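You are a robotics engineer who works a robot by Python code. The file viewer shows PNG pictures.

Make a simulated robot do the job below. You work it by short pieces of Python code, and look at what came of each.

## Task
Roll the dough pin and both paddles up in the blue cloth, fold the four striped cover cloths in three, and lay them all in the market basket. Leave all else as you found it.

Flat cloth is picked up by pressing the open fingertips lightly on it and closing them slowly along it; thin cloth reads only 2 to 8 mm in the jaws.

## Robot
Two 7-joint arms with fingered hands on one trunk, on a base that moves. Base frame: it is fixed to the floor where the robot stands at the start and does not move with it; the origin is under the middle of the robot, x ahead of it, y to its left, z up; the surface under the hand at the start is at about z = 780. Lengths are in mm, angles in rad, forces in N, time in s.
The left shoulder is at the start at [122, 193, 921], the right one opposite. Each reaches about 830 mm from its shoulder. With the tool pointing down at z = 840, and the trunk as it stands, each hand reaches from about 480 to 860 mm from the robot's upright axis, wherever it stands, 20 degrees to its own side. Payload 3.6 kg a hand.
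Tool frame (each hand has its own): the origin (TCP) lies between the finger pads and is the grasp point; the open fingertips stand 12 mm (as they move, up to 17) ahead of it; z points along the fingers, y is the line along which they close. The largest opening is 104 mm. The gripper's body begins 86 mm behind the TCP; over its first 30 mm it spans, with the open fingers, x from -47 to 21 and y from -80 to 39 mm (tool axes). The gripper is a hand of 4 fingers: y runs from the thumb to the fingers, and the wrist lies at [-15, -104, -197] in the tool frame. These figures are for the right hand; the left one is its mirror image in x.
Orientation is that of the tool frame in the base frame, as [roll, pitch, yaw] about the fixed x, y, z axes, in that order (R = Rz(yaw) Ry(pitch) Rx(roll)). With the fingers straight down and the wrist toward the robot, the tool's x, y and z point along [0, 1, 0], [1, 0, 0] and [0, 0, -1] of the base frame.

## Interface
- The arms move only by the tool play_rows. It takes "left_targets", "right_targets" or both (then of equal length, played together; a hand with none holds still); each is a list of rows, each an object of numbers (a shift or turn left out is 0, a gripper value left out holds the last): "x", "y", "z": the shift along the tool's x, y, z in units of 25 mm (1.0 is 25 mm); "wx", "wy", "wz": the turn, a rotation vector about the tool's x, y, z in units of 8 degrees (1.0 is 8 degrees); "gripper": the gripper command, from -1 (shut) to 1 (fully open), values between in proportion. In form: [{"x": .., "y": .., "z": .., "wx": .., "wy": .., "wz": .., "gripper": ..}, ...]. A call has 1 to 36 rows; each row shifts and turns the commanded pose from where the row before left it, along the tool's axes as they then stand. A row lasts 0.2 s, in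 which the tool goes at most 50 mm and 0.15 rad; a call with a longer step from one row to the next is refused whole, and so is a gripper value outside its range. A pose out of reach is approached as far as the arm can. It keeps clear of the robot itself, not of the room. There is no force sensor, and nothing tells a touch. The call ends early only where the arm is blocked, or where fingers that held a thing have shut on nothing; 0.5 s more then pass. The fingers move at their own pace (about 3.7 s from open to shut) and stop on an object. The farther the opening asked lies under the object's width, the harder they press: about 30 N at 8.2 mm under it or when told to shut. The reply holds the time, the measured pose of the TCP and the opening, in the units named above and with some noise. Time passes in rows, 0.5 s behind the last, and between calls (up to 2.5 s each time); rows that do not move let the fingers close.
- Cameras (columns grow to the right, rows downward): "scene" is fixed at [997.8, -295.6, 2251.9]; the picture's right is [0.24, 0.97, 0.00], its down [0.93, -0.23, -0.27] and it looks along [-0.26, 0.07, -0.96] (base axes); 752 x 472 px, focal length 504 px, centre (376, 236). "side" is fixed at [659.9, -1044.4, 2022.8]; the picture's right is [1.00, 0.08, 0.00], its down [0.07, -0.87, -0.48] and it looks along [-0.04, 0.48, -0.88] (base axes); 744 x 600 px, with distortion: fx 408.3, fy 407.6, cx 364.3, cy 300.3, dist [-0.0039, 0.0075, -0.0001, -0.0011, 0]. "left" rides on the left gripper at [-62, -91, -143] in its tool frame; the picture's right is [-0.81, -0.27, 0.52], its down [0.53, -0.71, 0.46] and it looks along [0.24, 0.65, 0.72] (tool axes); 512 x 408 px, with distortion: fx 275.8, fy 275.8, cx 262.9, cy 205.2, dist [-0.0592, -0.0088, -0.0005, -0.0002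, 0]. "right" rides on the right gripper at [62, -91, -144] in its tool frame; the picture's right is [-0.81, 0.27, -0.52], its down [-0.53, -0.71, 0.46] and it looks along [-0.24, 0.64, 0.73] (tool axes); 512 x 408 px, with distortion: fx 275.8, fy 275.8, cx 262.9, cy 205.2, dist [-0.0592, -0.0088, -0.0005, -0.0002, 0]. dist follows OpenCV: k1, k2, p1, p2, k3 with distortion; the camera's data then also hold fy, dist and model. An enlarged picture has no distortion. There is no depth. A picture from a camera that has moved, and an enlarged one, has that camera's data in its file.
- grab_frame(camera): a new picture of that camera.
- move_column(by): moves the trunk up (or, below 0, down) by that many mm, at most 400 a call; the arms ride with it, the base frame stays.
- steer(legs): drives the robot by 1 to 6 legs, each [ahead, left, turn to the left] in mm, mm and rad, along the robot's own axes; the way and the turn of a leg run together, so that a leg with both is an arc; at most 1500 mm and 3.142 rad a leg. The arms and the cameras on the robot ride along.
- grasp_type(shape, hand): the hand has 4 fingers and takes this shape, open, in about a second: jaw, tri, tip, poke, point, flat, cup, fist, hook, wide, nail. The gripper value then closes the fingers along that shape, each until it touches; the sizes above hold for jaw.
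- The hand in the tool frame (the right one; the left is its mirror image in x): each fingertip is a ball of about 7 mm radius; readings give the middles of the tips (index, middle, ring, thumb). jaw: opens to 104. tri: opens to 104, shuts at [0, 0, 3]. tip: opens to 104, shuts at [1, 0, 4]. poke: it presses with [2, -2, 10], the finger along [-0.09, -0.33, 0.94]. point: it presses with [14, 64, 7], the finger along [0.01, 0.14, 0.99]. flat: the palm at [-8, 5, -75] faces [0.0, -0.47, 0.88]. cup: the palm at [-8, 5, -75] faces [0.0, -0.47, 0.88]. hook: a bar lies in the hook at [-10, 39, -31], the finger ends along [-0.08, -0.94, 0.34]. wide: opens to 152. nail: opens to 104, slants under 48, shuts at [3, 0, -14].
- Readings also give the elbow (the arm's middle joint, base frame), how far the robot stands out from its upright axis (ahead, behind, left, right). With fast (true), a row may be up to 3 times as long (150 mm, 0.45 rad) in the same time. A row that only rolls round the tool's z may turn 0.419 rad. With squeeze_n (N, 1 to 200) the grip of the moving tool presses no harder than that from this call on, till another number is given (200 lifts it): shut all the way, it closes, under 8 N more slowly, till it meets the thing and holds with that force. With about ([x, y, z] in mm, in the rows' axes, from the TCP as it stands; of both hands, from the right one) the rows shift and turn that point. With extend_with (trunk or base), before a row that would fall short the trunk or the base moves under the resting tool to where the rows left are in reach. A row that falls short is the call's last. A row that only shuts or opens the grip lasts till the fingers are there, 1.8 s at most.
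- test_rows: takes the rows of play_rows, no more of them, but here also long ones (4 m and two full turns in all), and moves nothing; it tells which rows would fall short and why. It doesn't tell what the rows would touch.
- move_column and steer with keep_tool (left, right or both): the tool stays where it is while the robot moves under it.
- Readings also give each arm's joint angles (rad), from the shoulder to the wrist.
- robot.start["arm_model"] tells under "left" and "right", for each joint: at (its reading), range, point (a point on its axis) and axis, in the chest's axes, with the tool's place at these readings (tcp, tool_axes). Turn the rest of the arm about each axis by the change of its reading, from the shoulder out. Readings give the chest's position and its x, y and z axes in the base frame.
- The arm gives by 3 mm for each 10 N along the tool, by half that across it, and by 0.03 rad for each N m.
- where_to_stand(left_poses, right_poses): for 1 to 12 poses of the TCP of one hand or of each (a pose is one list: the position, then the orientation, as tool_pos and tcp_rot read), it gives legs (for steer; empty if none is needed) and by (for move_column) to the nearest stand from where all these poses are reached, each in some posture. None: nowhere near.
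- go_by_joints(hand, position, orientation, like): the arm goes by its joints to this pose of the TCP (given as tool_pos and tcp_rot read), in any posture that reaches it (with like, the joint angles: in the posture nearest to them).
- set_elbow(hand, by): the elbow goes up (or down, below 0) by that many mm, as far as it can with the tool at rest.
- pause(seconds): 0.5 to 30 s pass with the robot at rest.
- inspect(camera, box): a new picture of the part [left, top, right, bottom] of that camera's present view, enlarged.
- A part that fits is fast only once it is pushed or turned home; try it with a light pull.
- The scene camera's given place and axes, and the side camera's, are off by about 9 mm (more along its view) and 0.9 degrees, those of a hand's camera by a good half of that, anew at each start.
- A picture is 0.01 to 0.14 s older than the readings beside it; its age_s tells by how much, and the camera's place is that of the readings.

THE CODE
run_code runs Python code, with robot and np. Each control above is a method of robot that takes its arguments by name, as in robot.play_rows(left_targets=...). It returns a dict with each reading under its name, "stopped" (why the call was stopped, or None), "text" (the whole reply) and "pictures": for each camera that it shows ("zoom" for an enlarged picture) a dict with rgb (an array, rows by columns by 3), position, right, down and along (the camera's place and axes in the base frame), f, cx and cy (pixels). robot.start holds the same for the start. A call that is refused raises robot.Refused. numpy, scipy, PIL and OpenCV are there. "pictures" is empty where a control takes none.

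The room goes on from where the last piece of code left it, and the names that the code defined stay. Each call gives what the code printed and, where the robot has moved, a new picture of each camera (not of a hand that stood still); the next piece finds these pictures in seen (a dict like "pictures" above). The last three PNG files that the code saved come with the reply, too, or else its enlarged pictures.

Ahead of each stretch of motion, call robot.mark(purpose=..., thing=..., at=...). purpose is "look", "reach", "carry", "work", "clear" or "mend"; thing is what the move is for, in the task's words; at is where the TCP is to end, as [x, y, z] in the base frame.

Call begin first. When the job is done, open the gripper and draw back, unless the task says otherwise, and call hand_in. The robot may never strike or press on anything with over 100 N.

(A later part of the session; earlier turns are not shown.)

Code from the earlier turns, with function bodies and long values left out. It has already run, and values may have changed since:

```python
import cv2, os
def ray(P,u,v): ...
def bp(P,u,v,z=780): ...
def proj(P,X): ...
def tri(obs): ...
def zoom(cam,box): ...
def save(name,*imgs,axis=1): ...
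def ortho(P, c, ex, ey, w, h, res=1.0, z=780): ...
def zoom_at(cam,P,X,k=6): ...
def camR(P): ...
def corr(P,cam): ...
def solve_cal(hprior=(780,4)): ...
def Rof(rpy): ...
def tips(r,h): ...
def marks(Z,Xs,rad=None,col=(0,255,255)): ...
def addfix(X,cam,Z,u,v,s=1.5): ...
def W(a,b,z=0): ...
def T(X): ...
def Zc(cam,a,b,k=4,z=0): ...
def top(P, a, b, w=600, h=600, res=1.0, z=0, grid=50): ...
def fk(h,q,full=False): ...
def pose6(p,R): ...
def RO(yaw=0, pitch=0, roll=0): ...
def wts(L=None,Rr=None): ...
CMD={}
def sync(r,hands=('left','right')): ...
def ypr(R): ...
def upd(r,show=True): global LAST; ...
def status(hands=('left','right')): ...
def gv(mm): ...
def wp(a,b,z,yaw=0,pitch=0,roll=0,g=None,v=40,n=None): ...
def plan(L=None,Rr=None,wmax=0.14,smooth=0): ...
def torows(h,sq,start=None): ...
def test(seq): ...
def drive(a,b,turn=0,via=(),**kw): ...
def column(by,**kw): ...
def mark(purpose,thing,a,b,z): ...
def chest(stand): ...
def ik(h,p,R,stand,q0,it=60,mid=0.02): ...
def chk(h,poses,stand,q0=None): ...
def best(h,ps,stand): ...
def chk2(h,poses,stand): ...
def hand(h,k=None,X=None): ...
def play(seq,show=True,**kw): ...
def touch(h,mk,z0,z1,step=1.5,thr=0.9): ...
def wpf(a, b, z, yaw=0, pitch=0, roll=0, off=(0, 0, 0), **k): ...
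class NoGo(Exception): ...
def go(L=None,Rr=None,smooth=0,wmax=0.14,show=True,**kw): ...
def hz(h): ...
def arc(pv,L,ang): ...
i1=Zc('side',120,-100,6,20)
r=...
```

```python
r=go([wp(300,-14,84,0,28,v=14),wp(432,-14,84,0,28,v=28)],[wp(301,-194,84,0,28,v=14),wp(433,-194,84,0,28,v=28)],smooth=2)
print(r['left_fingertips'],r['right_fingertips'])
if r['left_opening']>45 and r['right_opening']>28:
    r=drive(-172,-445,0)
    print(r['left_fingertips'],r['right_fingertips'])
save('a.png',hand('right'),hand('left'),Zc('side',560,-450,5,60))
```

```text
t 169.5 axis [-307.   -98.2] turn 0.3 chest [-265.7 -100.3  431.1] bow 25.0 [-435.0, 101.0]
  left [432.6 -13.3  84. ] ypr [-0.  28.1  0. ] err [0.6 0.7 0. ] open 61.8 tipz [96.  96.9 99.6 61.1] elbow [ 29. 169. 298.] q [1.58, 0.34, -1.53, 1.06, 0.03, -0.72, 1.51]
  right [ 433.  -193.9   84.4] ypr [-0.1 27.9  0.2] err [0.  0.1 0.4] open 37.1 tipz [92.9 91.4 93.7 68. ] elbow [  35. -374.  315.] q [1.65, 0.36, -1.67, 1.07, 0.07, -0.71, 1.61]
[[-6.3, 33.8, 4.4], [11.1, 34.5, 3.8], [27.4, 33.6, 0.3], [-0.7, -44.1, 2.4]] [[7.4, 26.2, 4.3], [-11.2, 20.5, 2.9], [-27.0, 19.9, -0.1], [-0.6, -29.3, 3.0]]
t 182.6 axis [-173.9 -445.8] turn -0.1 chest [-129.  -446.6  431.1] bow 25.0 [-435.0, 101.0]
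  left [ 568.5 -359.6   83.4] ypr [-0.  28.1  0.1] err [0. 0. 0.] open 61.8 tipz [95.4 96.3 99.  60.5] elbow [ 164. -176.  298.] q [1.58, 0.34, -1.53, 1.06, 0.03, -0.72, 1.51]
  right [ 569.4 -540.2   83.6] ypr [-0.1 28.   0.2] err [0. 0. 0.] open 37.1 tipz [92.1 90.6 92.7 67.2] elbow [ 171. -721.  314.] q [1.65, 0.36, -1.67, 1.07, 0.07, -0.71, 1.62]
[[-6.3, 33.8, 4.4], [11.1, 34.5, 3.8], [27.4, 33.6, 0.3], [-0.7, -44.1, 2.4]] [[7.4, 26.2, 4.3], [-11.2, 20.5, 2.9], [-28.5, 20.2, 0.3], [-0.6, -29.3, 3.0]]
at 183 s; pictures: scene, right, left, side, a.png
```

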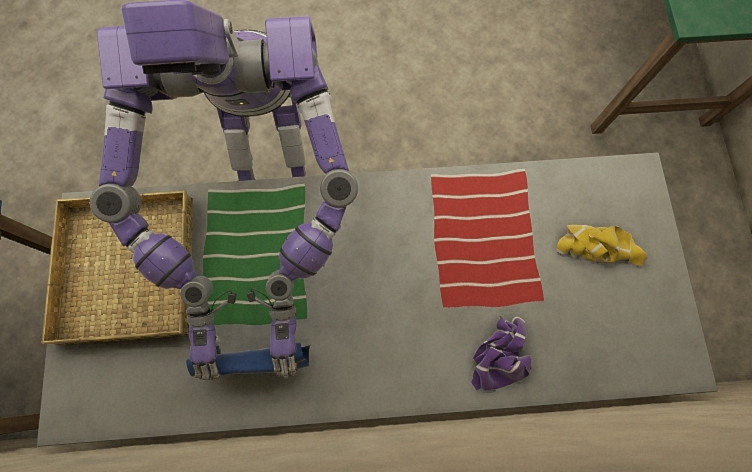

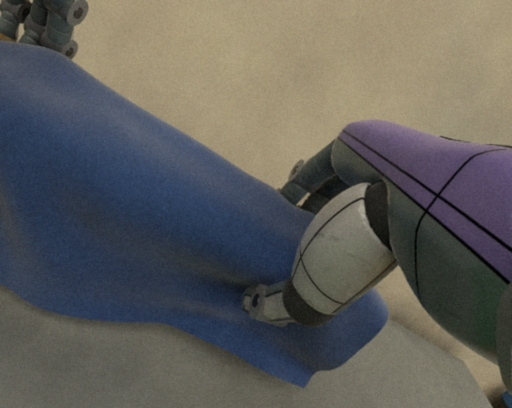

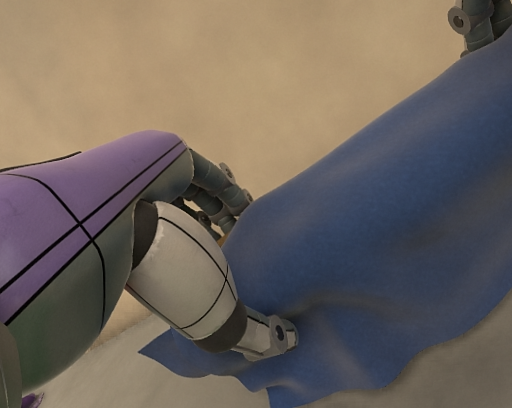

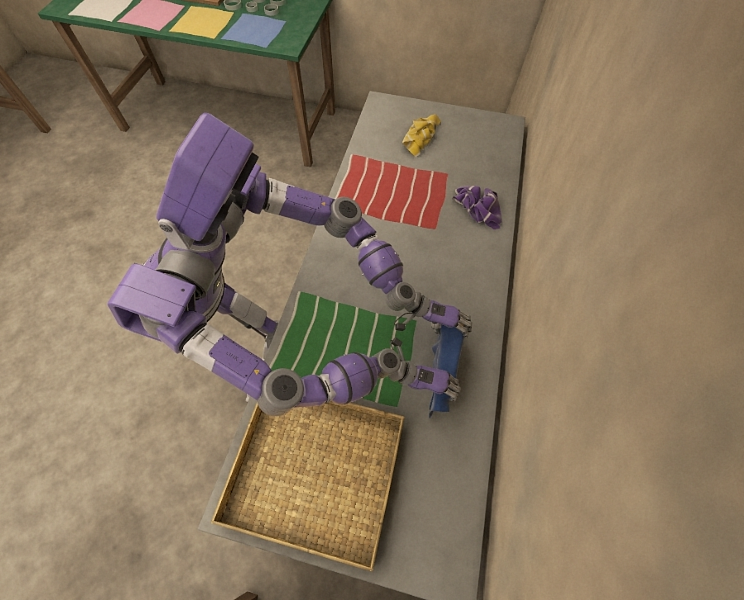

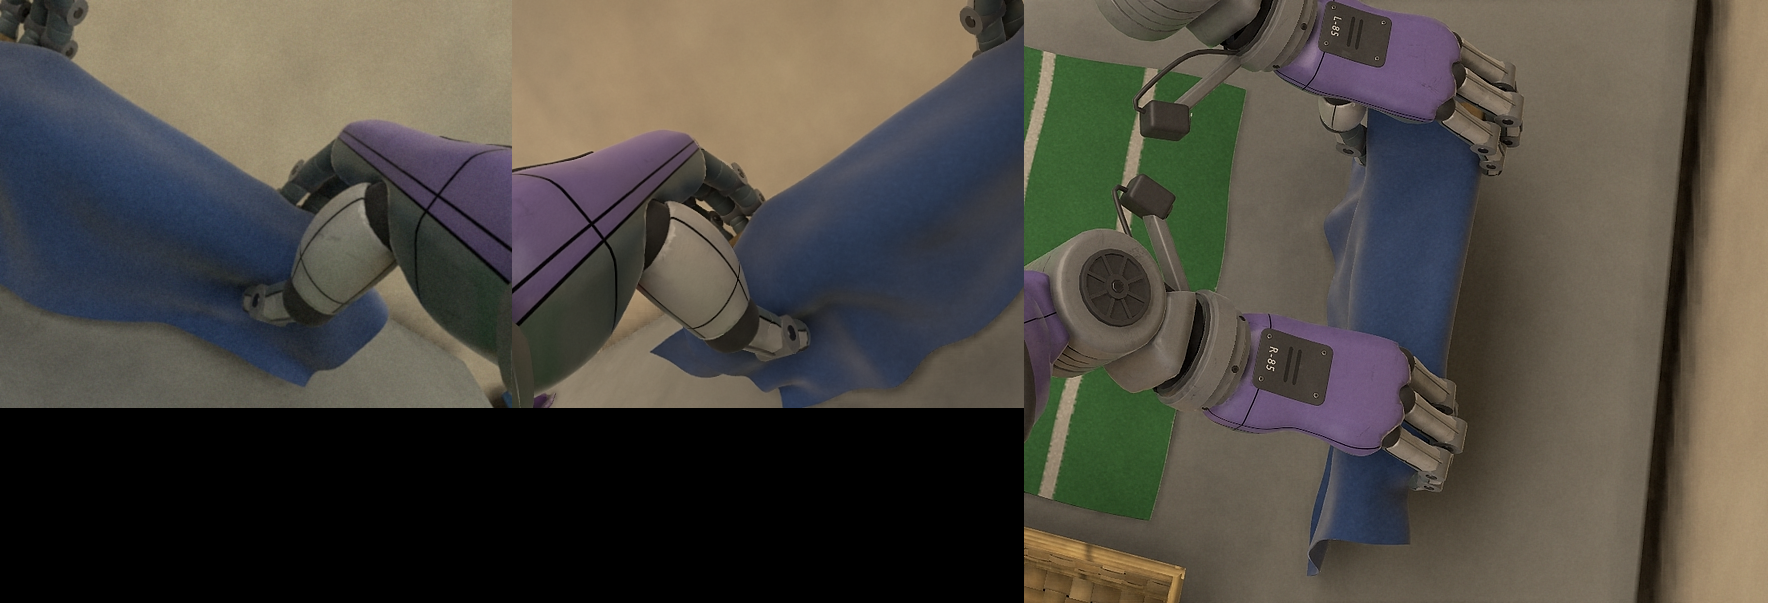

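```python
def both(pts,bl,br,da=0,**k):
    return [wp(p[0],bl,p[1],0,p[2],**{**k,**(p[3] if len(p)>3 else {})}) for p in pts],[wp(p[0]+da,br,p[1],0,p[2],**{**k,**(p[3] if len(p)>3 else {})}) for p in pts]
mark('work','blue cloth roll',528,-450,19)
r=go(*both([(598,80,36),(572,62,38),(548,48,35)],-359.6,-540.2,1,v=8),smooth=1,wmax=0.07)
save('a.png',hand('right'),hand('left'),Zc('side',560,-480,6,30))
```

```text
t 186.0 axis [-174.  -445.6] turn -0.1 chest [-129.8 -445.6  431. ] bow 25.0 [-435.0, 101.0]
  left [ 547.4 -358.8   48.5] ypr [ 0.1 34.9  0.1] err [-0.6  0.8  0.5] open 61.5 tipz [64.2 64.6 67.5 21.3] elbow [ 144. -173.  260.] q [1.44, 0.35, -1.49, 1.09, -0.34, -0.75, 1.75]
  right [ 548.6 -539.4   48.5] ypr [-0.  35.2  0. ] err [-0.4  0.8  0.5] open 36.8 tipz [60.1 58.  59.9 29.2] elbow [ 151. -724.  275.] q [1.5, 0.37, -1.63, 1.1, -0.31, -0.76, 1.86]
at 186 s; pictures: scene, right, left, side, a.png
```

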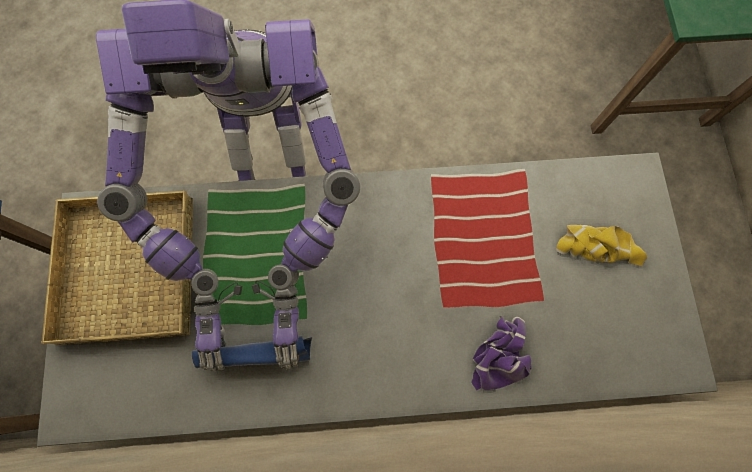

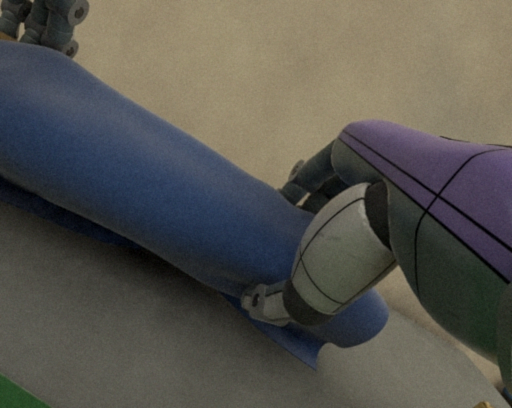

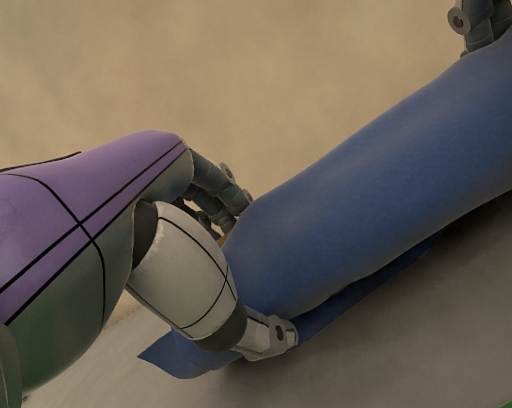

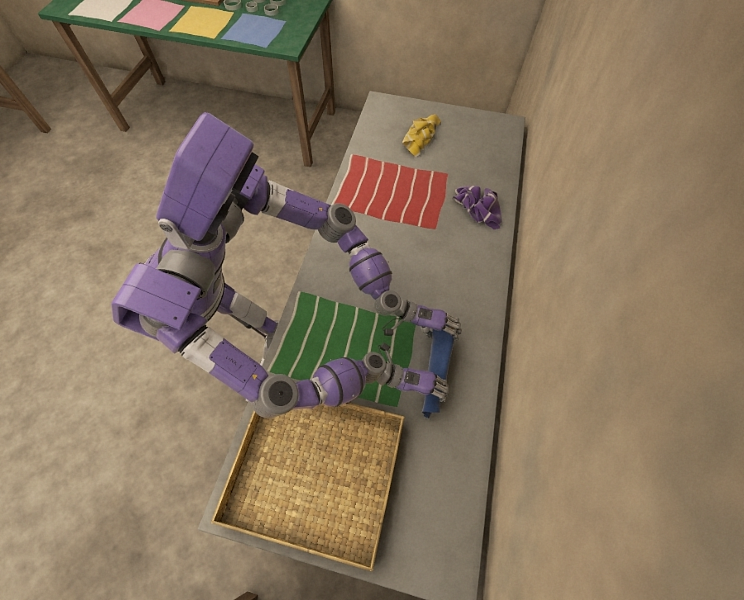

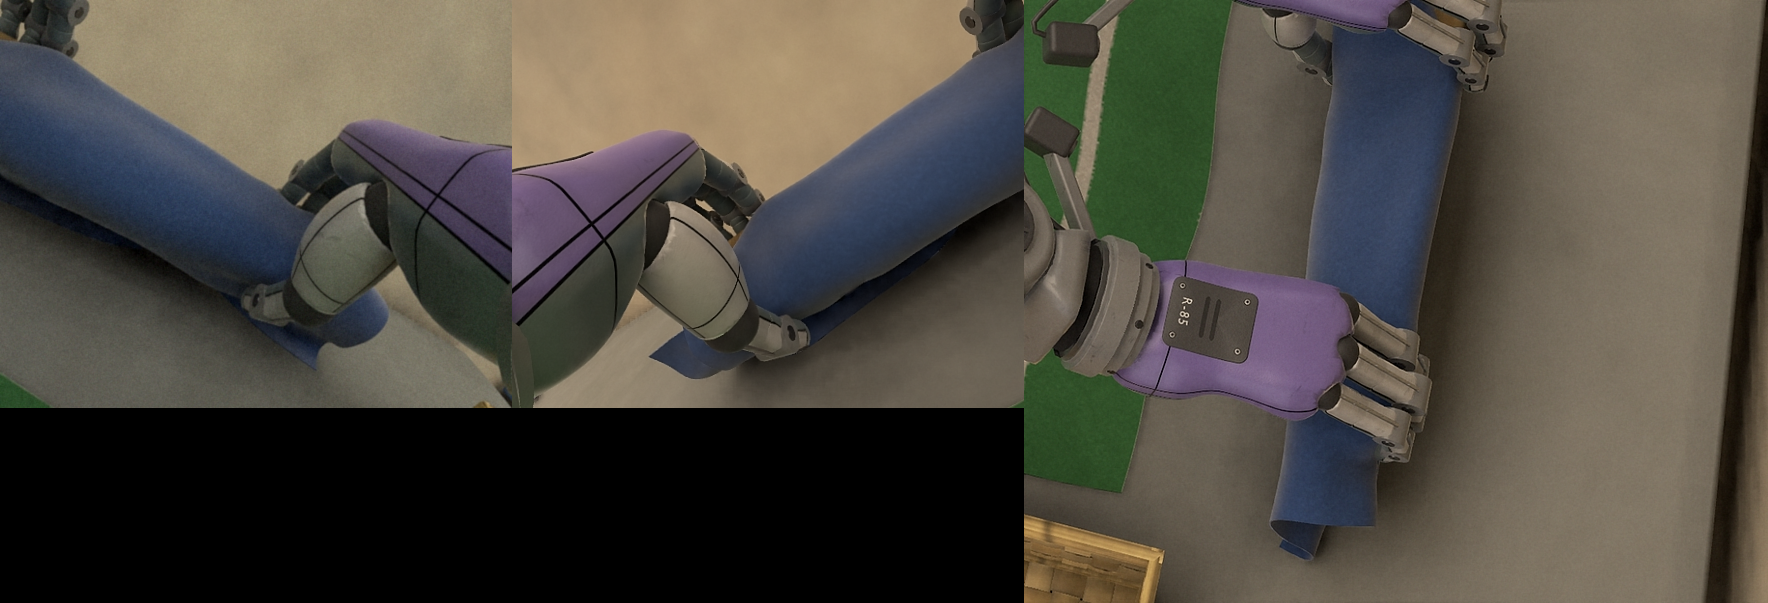

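```python
r=go(*both([(532,52,35),(516,50,34)],-359.6,-540.2,1,v=6),smooth=1,wmax=0.07)
save('a.png',hand('right'),hand('left'),Zc('side',520,-540,6,30))
```

```text
t 187.7 axis [-174.  -445.6] turn -0.1 chest [-130.  -445.4  431. ] bow 25.0 [-435.0, 101.0]
  left [ 515.5 -358.8   50.9] ypr [ 0.1 34.1  0.1] err [-0.5  0.8  0.9] open 61.5 tipz [66.2 66.6 70.9 24.2] elbow [ 132. -147.  257.] q [1.4, 0.44, -1.48, 1.29, -0.32, -0.86, 1.7]
  right [ 515.9 -539.2   50.6] ypr [-0.1 34.  -0.1] err [-1.1  1.   0.6] open 36.8 tipz [61.8 58.7 61.7 31.7] elbow [ 141. -749.  274.] q [1.48, 0.46, -1.62, 1.3, -0.28, -0.87, 1.8]
at 188 s; pictures: scene, right, left, side, a.png
```

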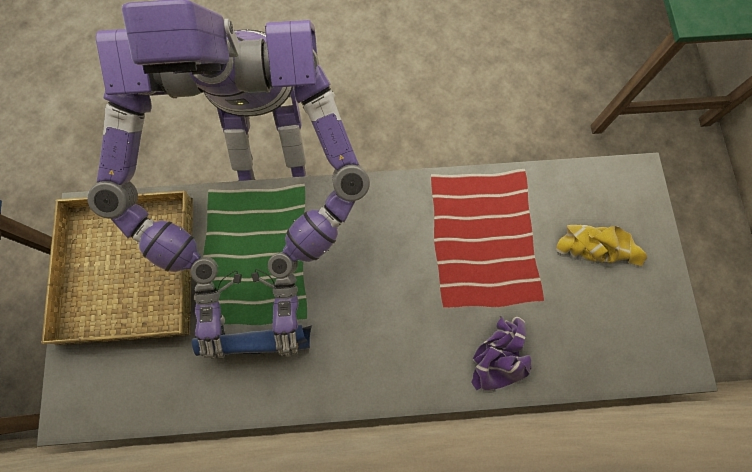

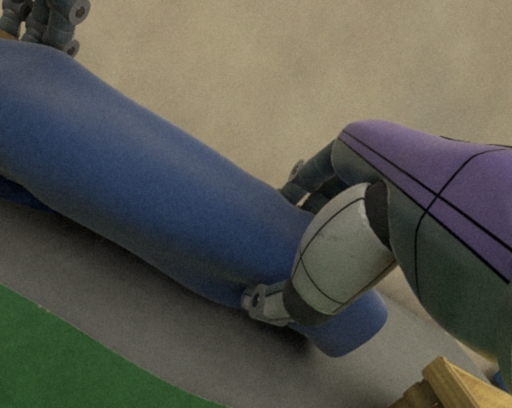

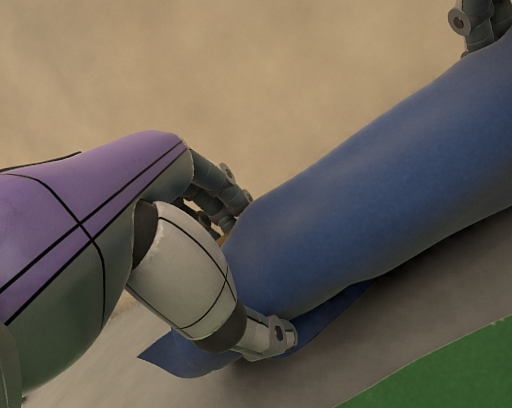

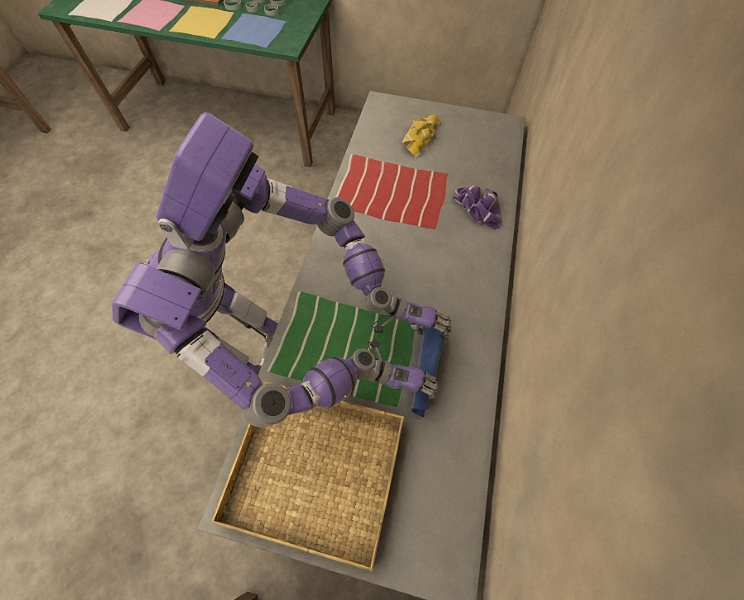

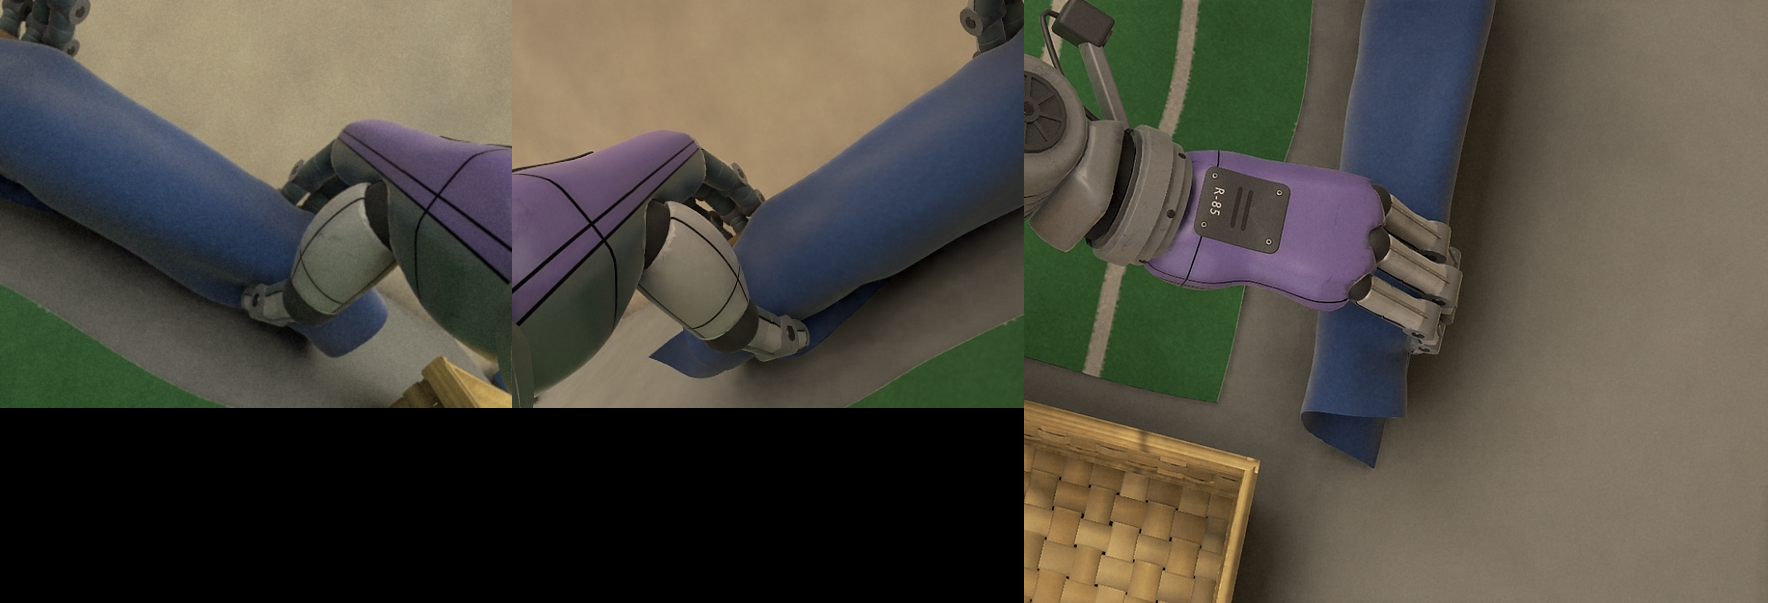

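```python
r=go(*both([(508,40,28),(506,28,14),(507,18.5,0)],-359.6,-540.2,-1,v=6),smooth=1,wmax=0.08)
mark('clear','blue cloth roll',470,-450,90)
r=go([wp(505,-359.6,18.5,0,0,g=86,n=4),wp(503,-359.6,62,0,4,v=14),wp(440,-350,95,0,6,v=35)],[wp(504,-540.2,18.5,0,0,g=76,n=4),wp(502,-540.2,62,0,4,v=14),wp(440,-550,95,0,6,v=35)],squeeze_n=200)
save('a.png',Zc('side',500,-450,5,30),top(Zc('scene',500,-450,4),500,-450,800,400,0.5,z=20))
```

```text
t 190.4 axis [-174.  -445.6] turn -0.1 chest [-129.8 -445.6  430.7] bow 25.0 [-435.0, 101.0]
  left [ 506.8 -359.2   20. ] ypr [-0.  -0.1  0. ] err [-0.2  0.4  1.5] open 47.8 tipz [17.1 17.5 19.7 17.8] elbow [ 173. -193.  308.] q [1.63, 0.29, -1.57, 0.94, 0.78, -0.83, 0.97]
  right [ 505.1 -539.3   19.6] ypr [-0.2  0.1 -0.2] err [-0.9  0.9  1.1] open 29.6 tipz [17.  16.4 20.2 17.6] elbow [ 179. -705.  324.] q [1.7, 0.31, -1.72, 0.97, 0.85, -0.78, 1.06]
t 193.8 axis [-173.9 -445.6] turn -0.1 chest [-129.6 -445.6  431.3] bow 25.0 [-435.0, 101.0]
  left [ 439.7 -349.7   95.8] ypr [ 0.1  6.1 -0.2] err [-0.3  0.3  0.8] open 86.7 tipz [ 97.3  98.  101.2  87.3] elbow [ 148. -103.  333.] q [1.67, 0.59, -1.56, 1.62, 0.56, -1.1, 1.28]
  right [ 439.3 -549.4   95.3] ypr [0.  6.1 0.1] err [-0.7  0.6  0.3] open 74.8 tipz [ 96.6  96.  100.6  87.7] elbow [ 154. -792.  359.] q [1.79, 0.61, -1.72, 1.63, 0.61, -1.04, 1.37]
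at 194 s; pictures: scene, right, left, side, a.png
```

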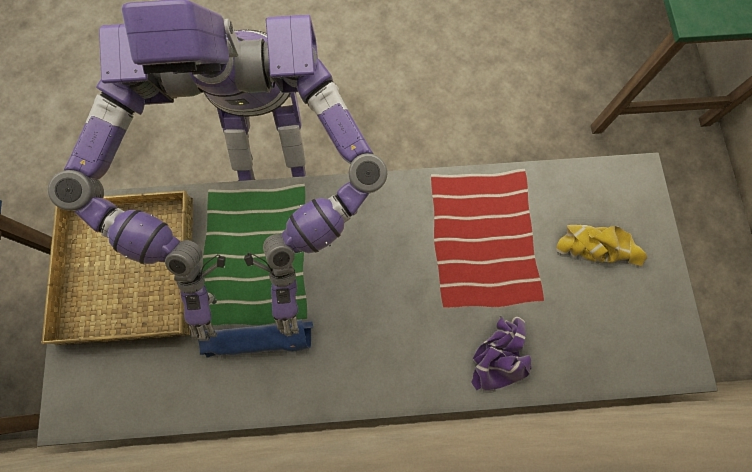

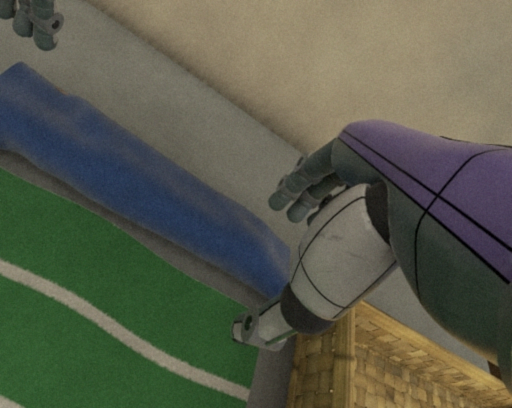

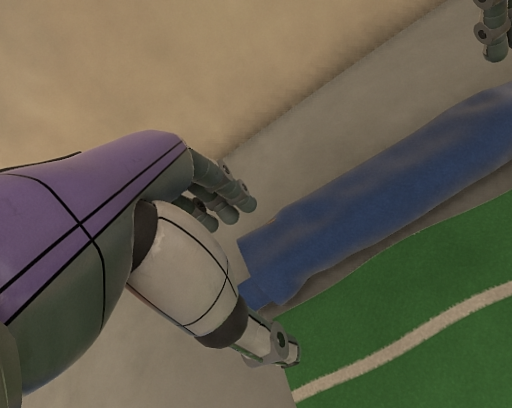

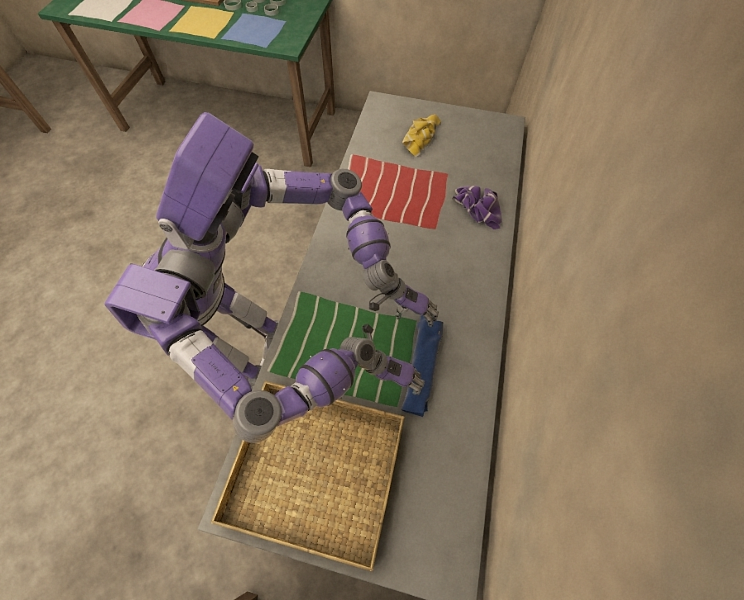

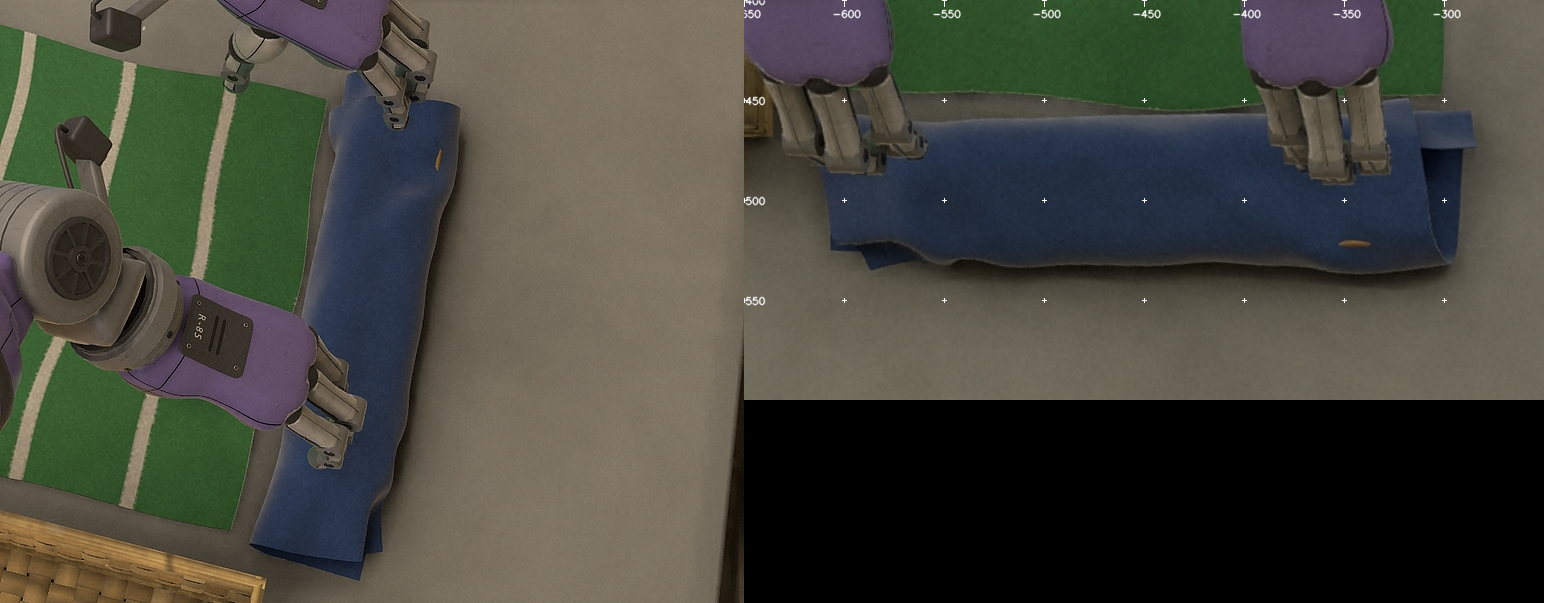

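```python
mark('reach','green cover cloth',45,-450,10)
drive(-468,-448,0)
r=go([wp(70,-345,55,0,3,g=34,v=30),wp(45,-345,28,0,3,v=15)],[wp(68,-552,55,0,3,g=34,v=30),wp(42,-552,28,0,3,v=15)],smooth=1)
def mask_col(im,col):
    hsv=cv2.cvtColor(im,cv2.COLOR_RGB2HSV).astype(int); h,s,v=hsv[...,0],hsv[...,1],hsv[...,2]
    rng={'green':(40,85),'red':(172,8),'purple':(122,155),'yellow':(19,32),'blue':(98,122)}[col]
    m=((h>=rng[0])&(h<=rng[1])) if rng[0]<rng[1] else ((h>=rng[0])|(h<=rng[1]))
    return m&(s>(130 if col=='yellow' else 85))&(v>25)
Lc=hand('left'); Rc=hand('right')
save('a.png',top(Lc,50,-450,800,220,0.5,z=1),top(Rc,50,-450,800,220,0.5,z=1),top(Zc('scene',50,-450,4),50,-450,800,220,0.5,z=1),axis=0)
```

```text
t 196.3 axis [-464.8 -446.6] turn -0.2 chest [-424.2 -448.   431.3] bow 24.9 [-435.0, 101.0]
  left [ 145.8 -353.8   96.3] ypr [-0.1  6.  -0.2] err [0. 0. 0.] open 86.7 tipz [ 97.7  98.4 101.6  87.9] elbow [-144. -107.  333.] q [1.67, 0.59, -1.56, 1.61, 0.56, -1.1, 1.28]
  right [ 144.9 -553.4   95.8] ypr [-0.1  6.   0.1] err [0. 0. 0.] open 74.8 tipz [ 97.   96.4 101.   88.3] elbow [-141. -796.  359.] q [1.79, 0.61, -1.72, 1.62, 0.61, -1.03, 1.37]
t 198.6 axis [-465.2 -446.6] turn -0.2 chest [-424.2 -448.   431.3] bow 25.0 [-435.0, 101.0]
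  left [  45.2 -344.3   27.3] ypr [-0.1  2.9  0. ] err [ 0.2  0.7 -0.7] open 33.6 tipz [24.5 23.4 29.  23.1] elbow [-182.  -74.  299.] q [1.51, 0.71, -1.63, 1.88, 0.37, -1.18, 1.47]
  right [  43.  -552.3   27.6] ypr [-0.1  2.8  0.1] err [ 1.  -0.3 -0.4] open 32.5 tipz [24.3 24.4 28.4 23.2] elbow [-169. -820.  323.] q [1.63, 0.7, -1.78, 1.89, 0.39, -1.15, 1.58]
at 199 s; pictures: scene, right, left, side, a.png
```

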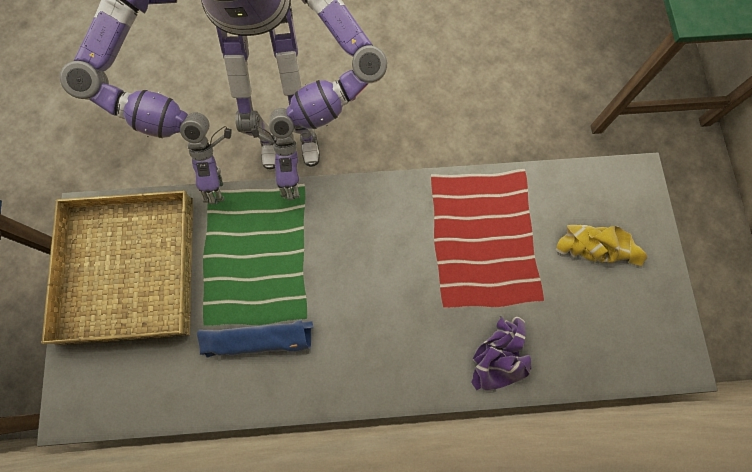

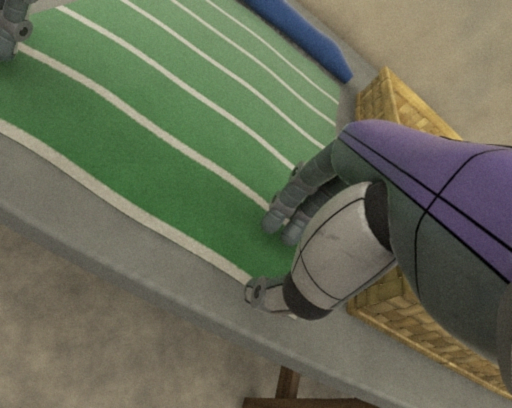

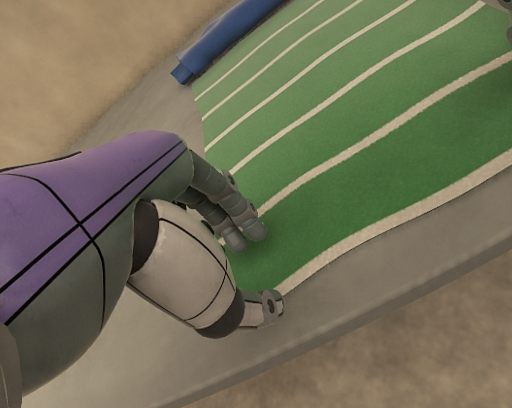

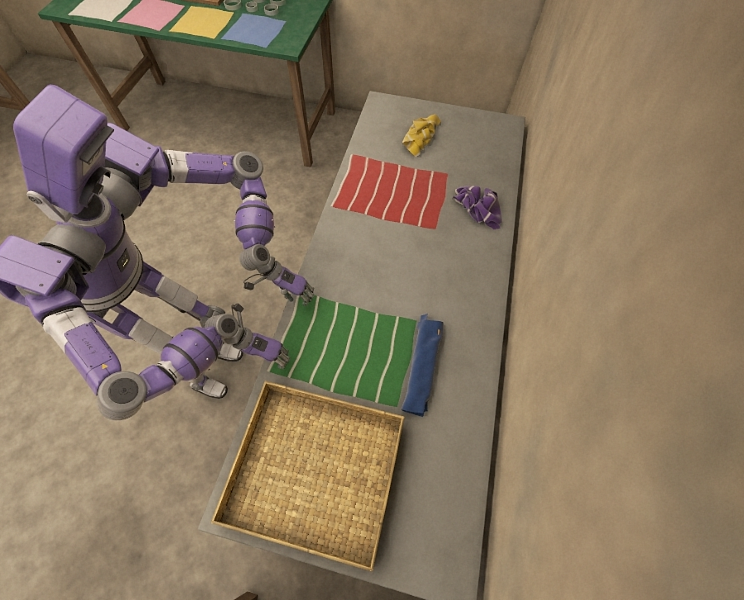

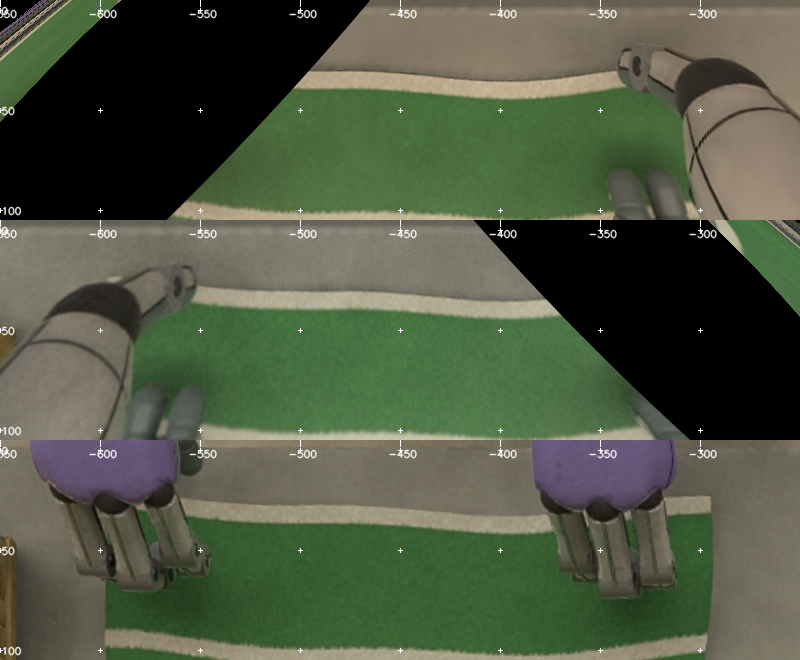

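```python
def pinch(spec,op=34,z=8,pitch=3,side='thumb',zh=16):
    # spec: hand -> (a,b,yaw) of the cloth edge point; the outside tip starts 6.5 mm off the edge, the other tip stays put while closing
    W1={};W2={}
    for h,(a,b,yaw) in spec.items():
        d=np.array([np.cos(np.radians(yaw)),np.sin(np.radians(yaw))]); s=1 if side=='thumb' else -1
        c=np.array([a,b])+s*d*(op/2+7-6.5)
        c1=c+s*d*(op-12)/2; c2=c+s*d*(op/2-1)
        W1[h]=[wp(*c,zh,yaw,pitch,v=8,g=op),wp(*c,z,yaw,pitch,v=3)]
        W2[h]=[wp(*c1,z,yaw,pitch,g=(op,12),n=max(2,int((op-12)/3.7))),wp(*c2,z+1,yaw,pitch,g=0,n=4)]
    r=go(W1.get('left'),W1.get('right'),squeeze_n=200)
    sq=plan(W2.get('left'),W2.get('right')); r=play(sq)
    for h in spec: print(h,r[h+'_fingertips'])
    return r
def here(h):
    p,R=CMD[h]; return T(p),ypr(R)
def rel(h,da=0,db=0,dz=0,dyaw=0,dpitch=0,droll=0,**k):
    p,e=here(h); return wp(p[0]+da,p[1]+db,p[2]+dz,e[0]+dyaw,e[1]+dpitch,e[2]+droll,**k)
pinch({'left':(30,-345,0),'right':(27,-552,0)})
mark('work','green cover cloth',60,-450,25)
r=go([rel('left',-8,0,20,v=8)],[rel('right',-8,0,20,v=8)])
save('a.png',hz('right'),hz('left'),Zc('side',80,-450,6,20))
```

```text
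t 200.1 axis [-465.2 -446.6] turn -0.2 chest [-425.5 -448.   431.5] bow 24.9 [-435.0, 101.0]
  left [  48.1 -344.8   11.9] ypr [-0.1  2.7 -0.2] err [0.6 0.2 3.9] open 33.9 tipz [ 9.   7.9 13.4  7.4] elbow [-182.  -79.  291.] q [1.48, 0.69, -1.63, 1.83, 0.35, -1.14, 1.47]
  right [  44.9 -551.2   11.9] ypr [0.  2.7 0.2] err [0.4 0.8 3.9] open 33.9 tipz [ 8.6  8.7 12.7  7.9] elbow [-170. -815.  313.] q [1.6, 0.68, -1.78, 1.84, 0.37, -1.12, 1.58]
t 202.3 axis [-465.2 -446.6] turn -0.2 chest [-424.8 -448.   431.4] bow 24.9 [-435.0, 101.0]
  left [  63.4 -346.2   10.8] ypr [-0.3  3.1 -0.3] err [-0.1 -1.2  1.8] open 2.3 tipz [ 6.9  9.8 11.7 12.3] elbow [-179.  -85.  290.] q [1.48, 0.67, -1.62, 1.77, 0.36, -1.11, 1.45]
  right [  60.6 -550.4   10.5] ypr [0.  3.  0.3] err [0.1 1.6 1.5] open 4.1 tipz [ 6.7  7.7  8.6 12.1] elbow [-166. -809.  313.] q [1.6, 0.66, -1.77, 1.78, 0.38, -1.09, 1.56]
left [[-5.9, 10.9, 4.5], [11.0, 3.9, 1.2], [27.0, 4.4, -0.8], [-1.3, 3.8, -1.3]]
right [[5.3, 9.2, 4.3], [-11.3, 7.7, 3.2], [-26.7, 4.0, 2.0], [-0.7, 4.0, -1.4]]
t 203.4 axis [-465.2 -446.6] turn -0.2 chest [-424.3 -448.   431.7] bow 24.9 [-435.0, 101.0]
  left [  55.2 -345.5   28.2] ypr [-0.1  2.9 -0.2] err [-0.3 -0.5 -0.8] open 0.3 tipz [25.  27.2 28.4 29.7] elbow [-179.  -79.  301.] q [1.52, 0.7, -1.62, 1.85, 0.38, -1.16, 1.46]
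  right [  53.2 -551.1   28.4] ypr [-0.1  2.9  0.2] err [ 0.7  0.9 -0.6] open 0.9 tipz [24.1 24.  27.3 30. ] elbow [-166. -816.  324.] q [1.64, 0.68, -1.78, 1.85, 0.41, -1.13, 1.56]
at 203 s; pictures: scene, right, left, side, a.png
```

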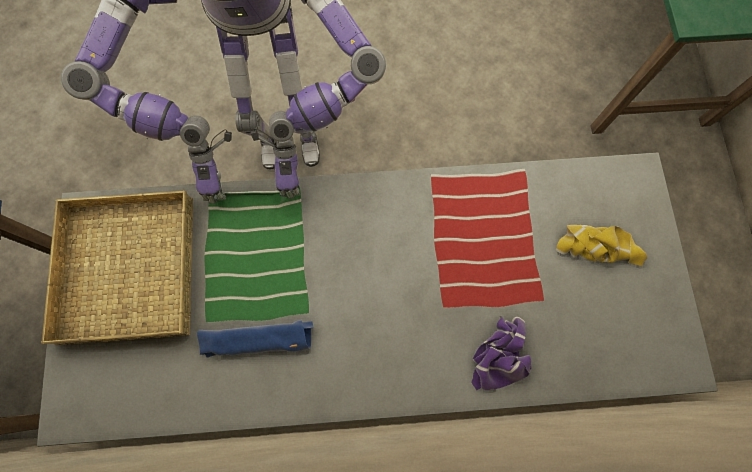

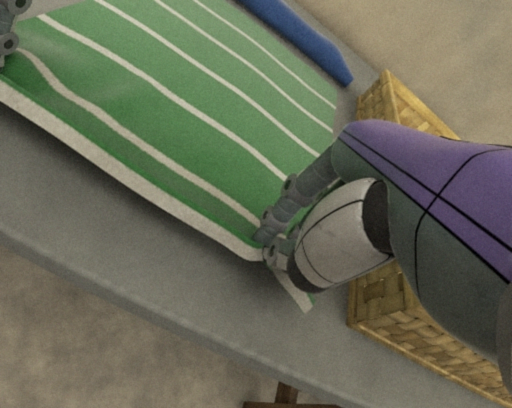

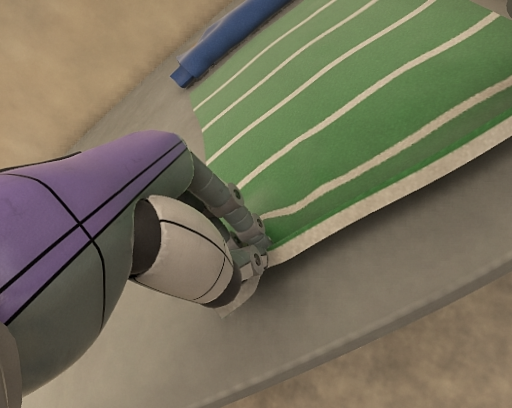

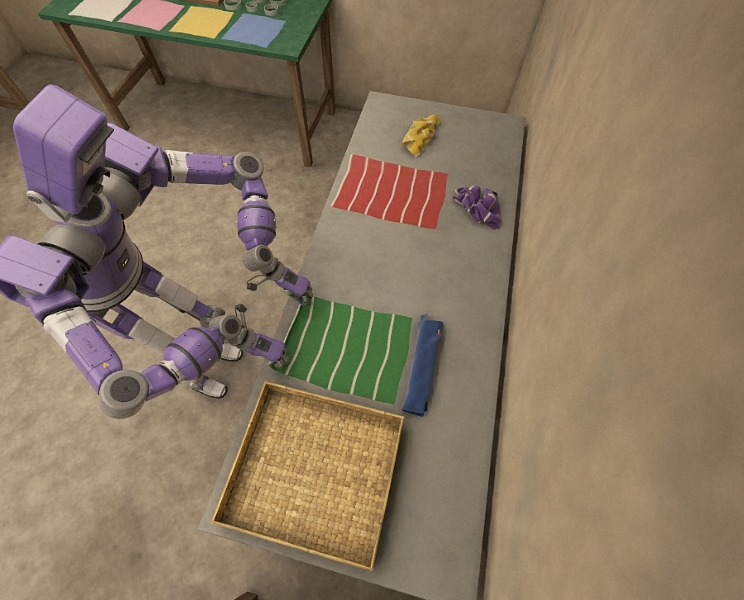

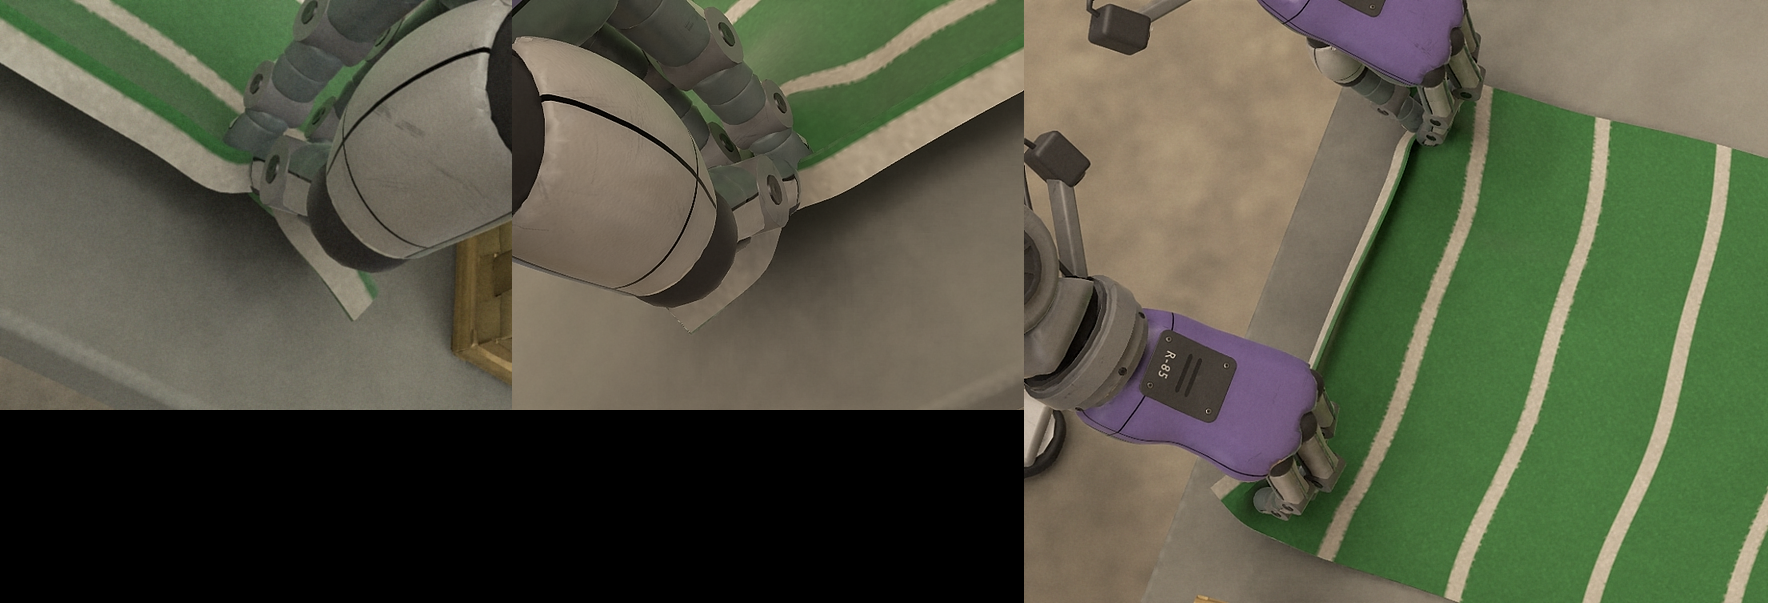

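```python
mark('work','green cover cloth',-115,-450,50)
r=go([wp(0,-343,35,0,-4,v=25),wp(-112,-343,52,0,-16,v=25)],[wp(-3,-553,35,0,-4,v=25),wp(-115,-553,52,0,-16,v=25)],smooth=1)
def view(a,b,name='a.png',w=760,h=700,res=0.6,z=1,k=3,side=True):
    ims=[top(Zc('scene',a,b,k),a,b,w,h,res,z=z)]
    if side: ims.append(top(Zc('side',a,b,k+1),a,b,w,h,res,z=z))
    save(name,*ims)
view(100,-450)
```

```text
t 205.6 axis [-465.2 -446.6] turn -0.2 chest [-424.4 -448.   431.5] bow 24.9 [-435.0, 101.0]
  left [-111.8 -344.1   51.5] ypr [ -0.3 -15.7  -0.5] err [ 0.2 -1.1 -0.5] open 0.0 tipz [44.  48.3 51.1 52.4] elbow [-203.  -44.  312.] q [1.51, 0.83, -1.64, 2.3, 0.66, -1.45, 1.54]
  right [-114.5 -551.6   52. ] ypr [  0.2 -15.9   0.3] err [0.5 1.4 0. ] open 0.0 tipz [44.6 46.8 51.3 51.7] elbow [-189. -848.  336.] q [1.66, 0.81, -1.8, 2.3, 0.69, -1.4, 1.63]
at 206 s; pictures: scene, right, left, side, a.png
```

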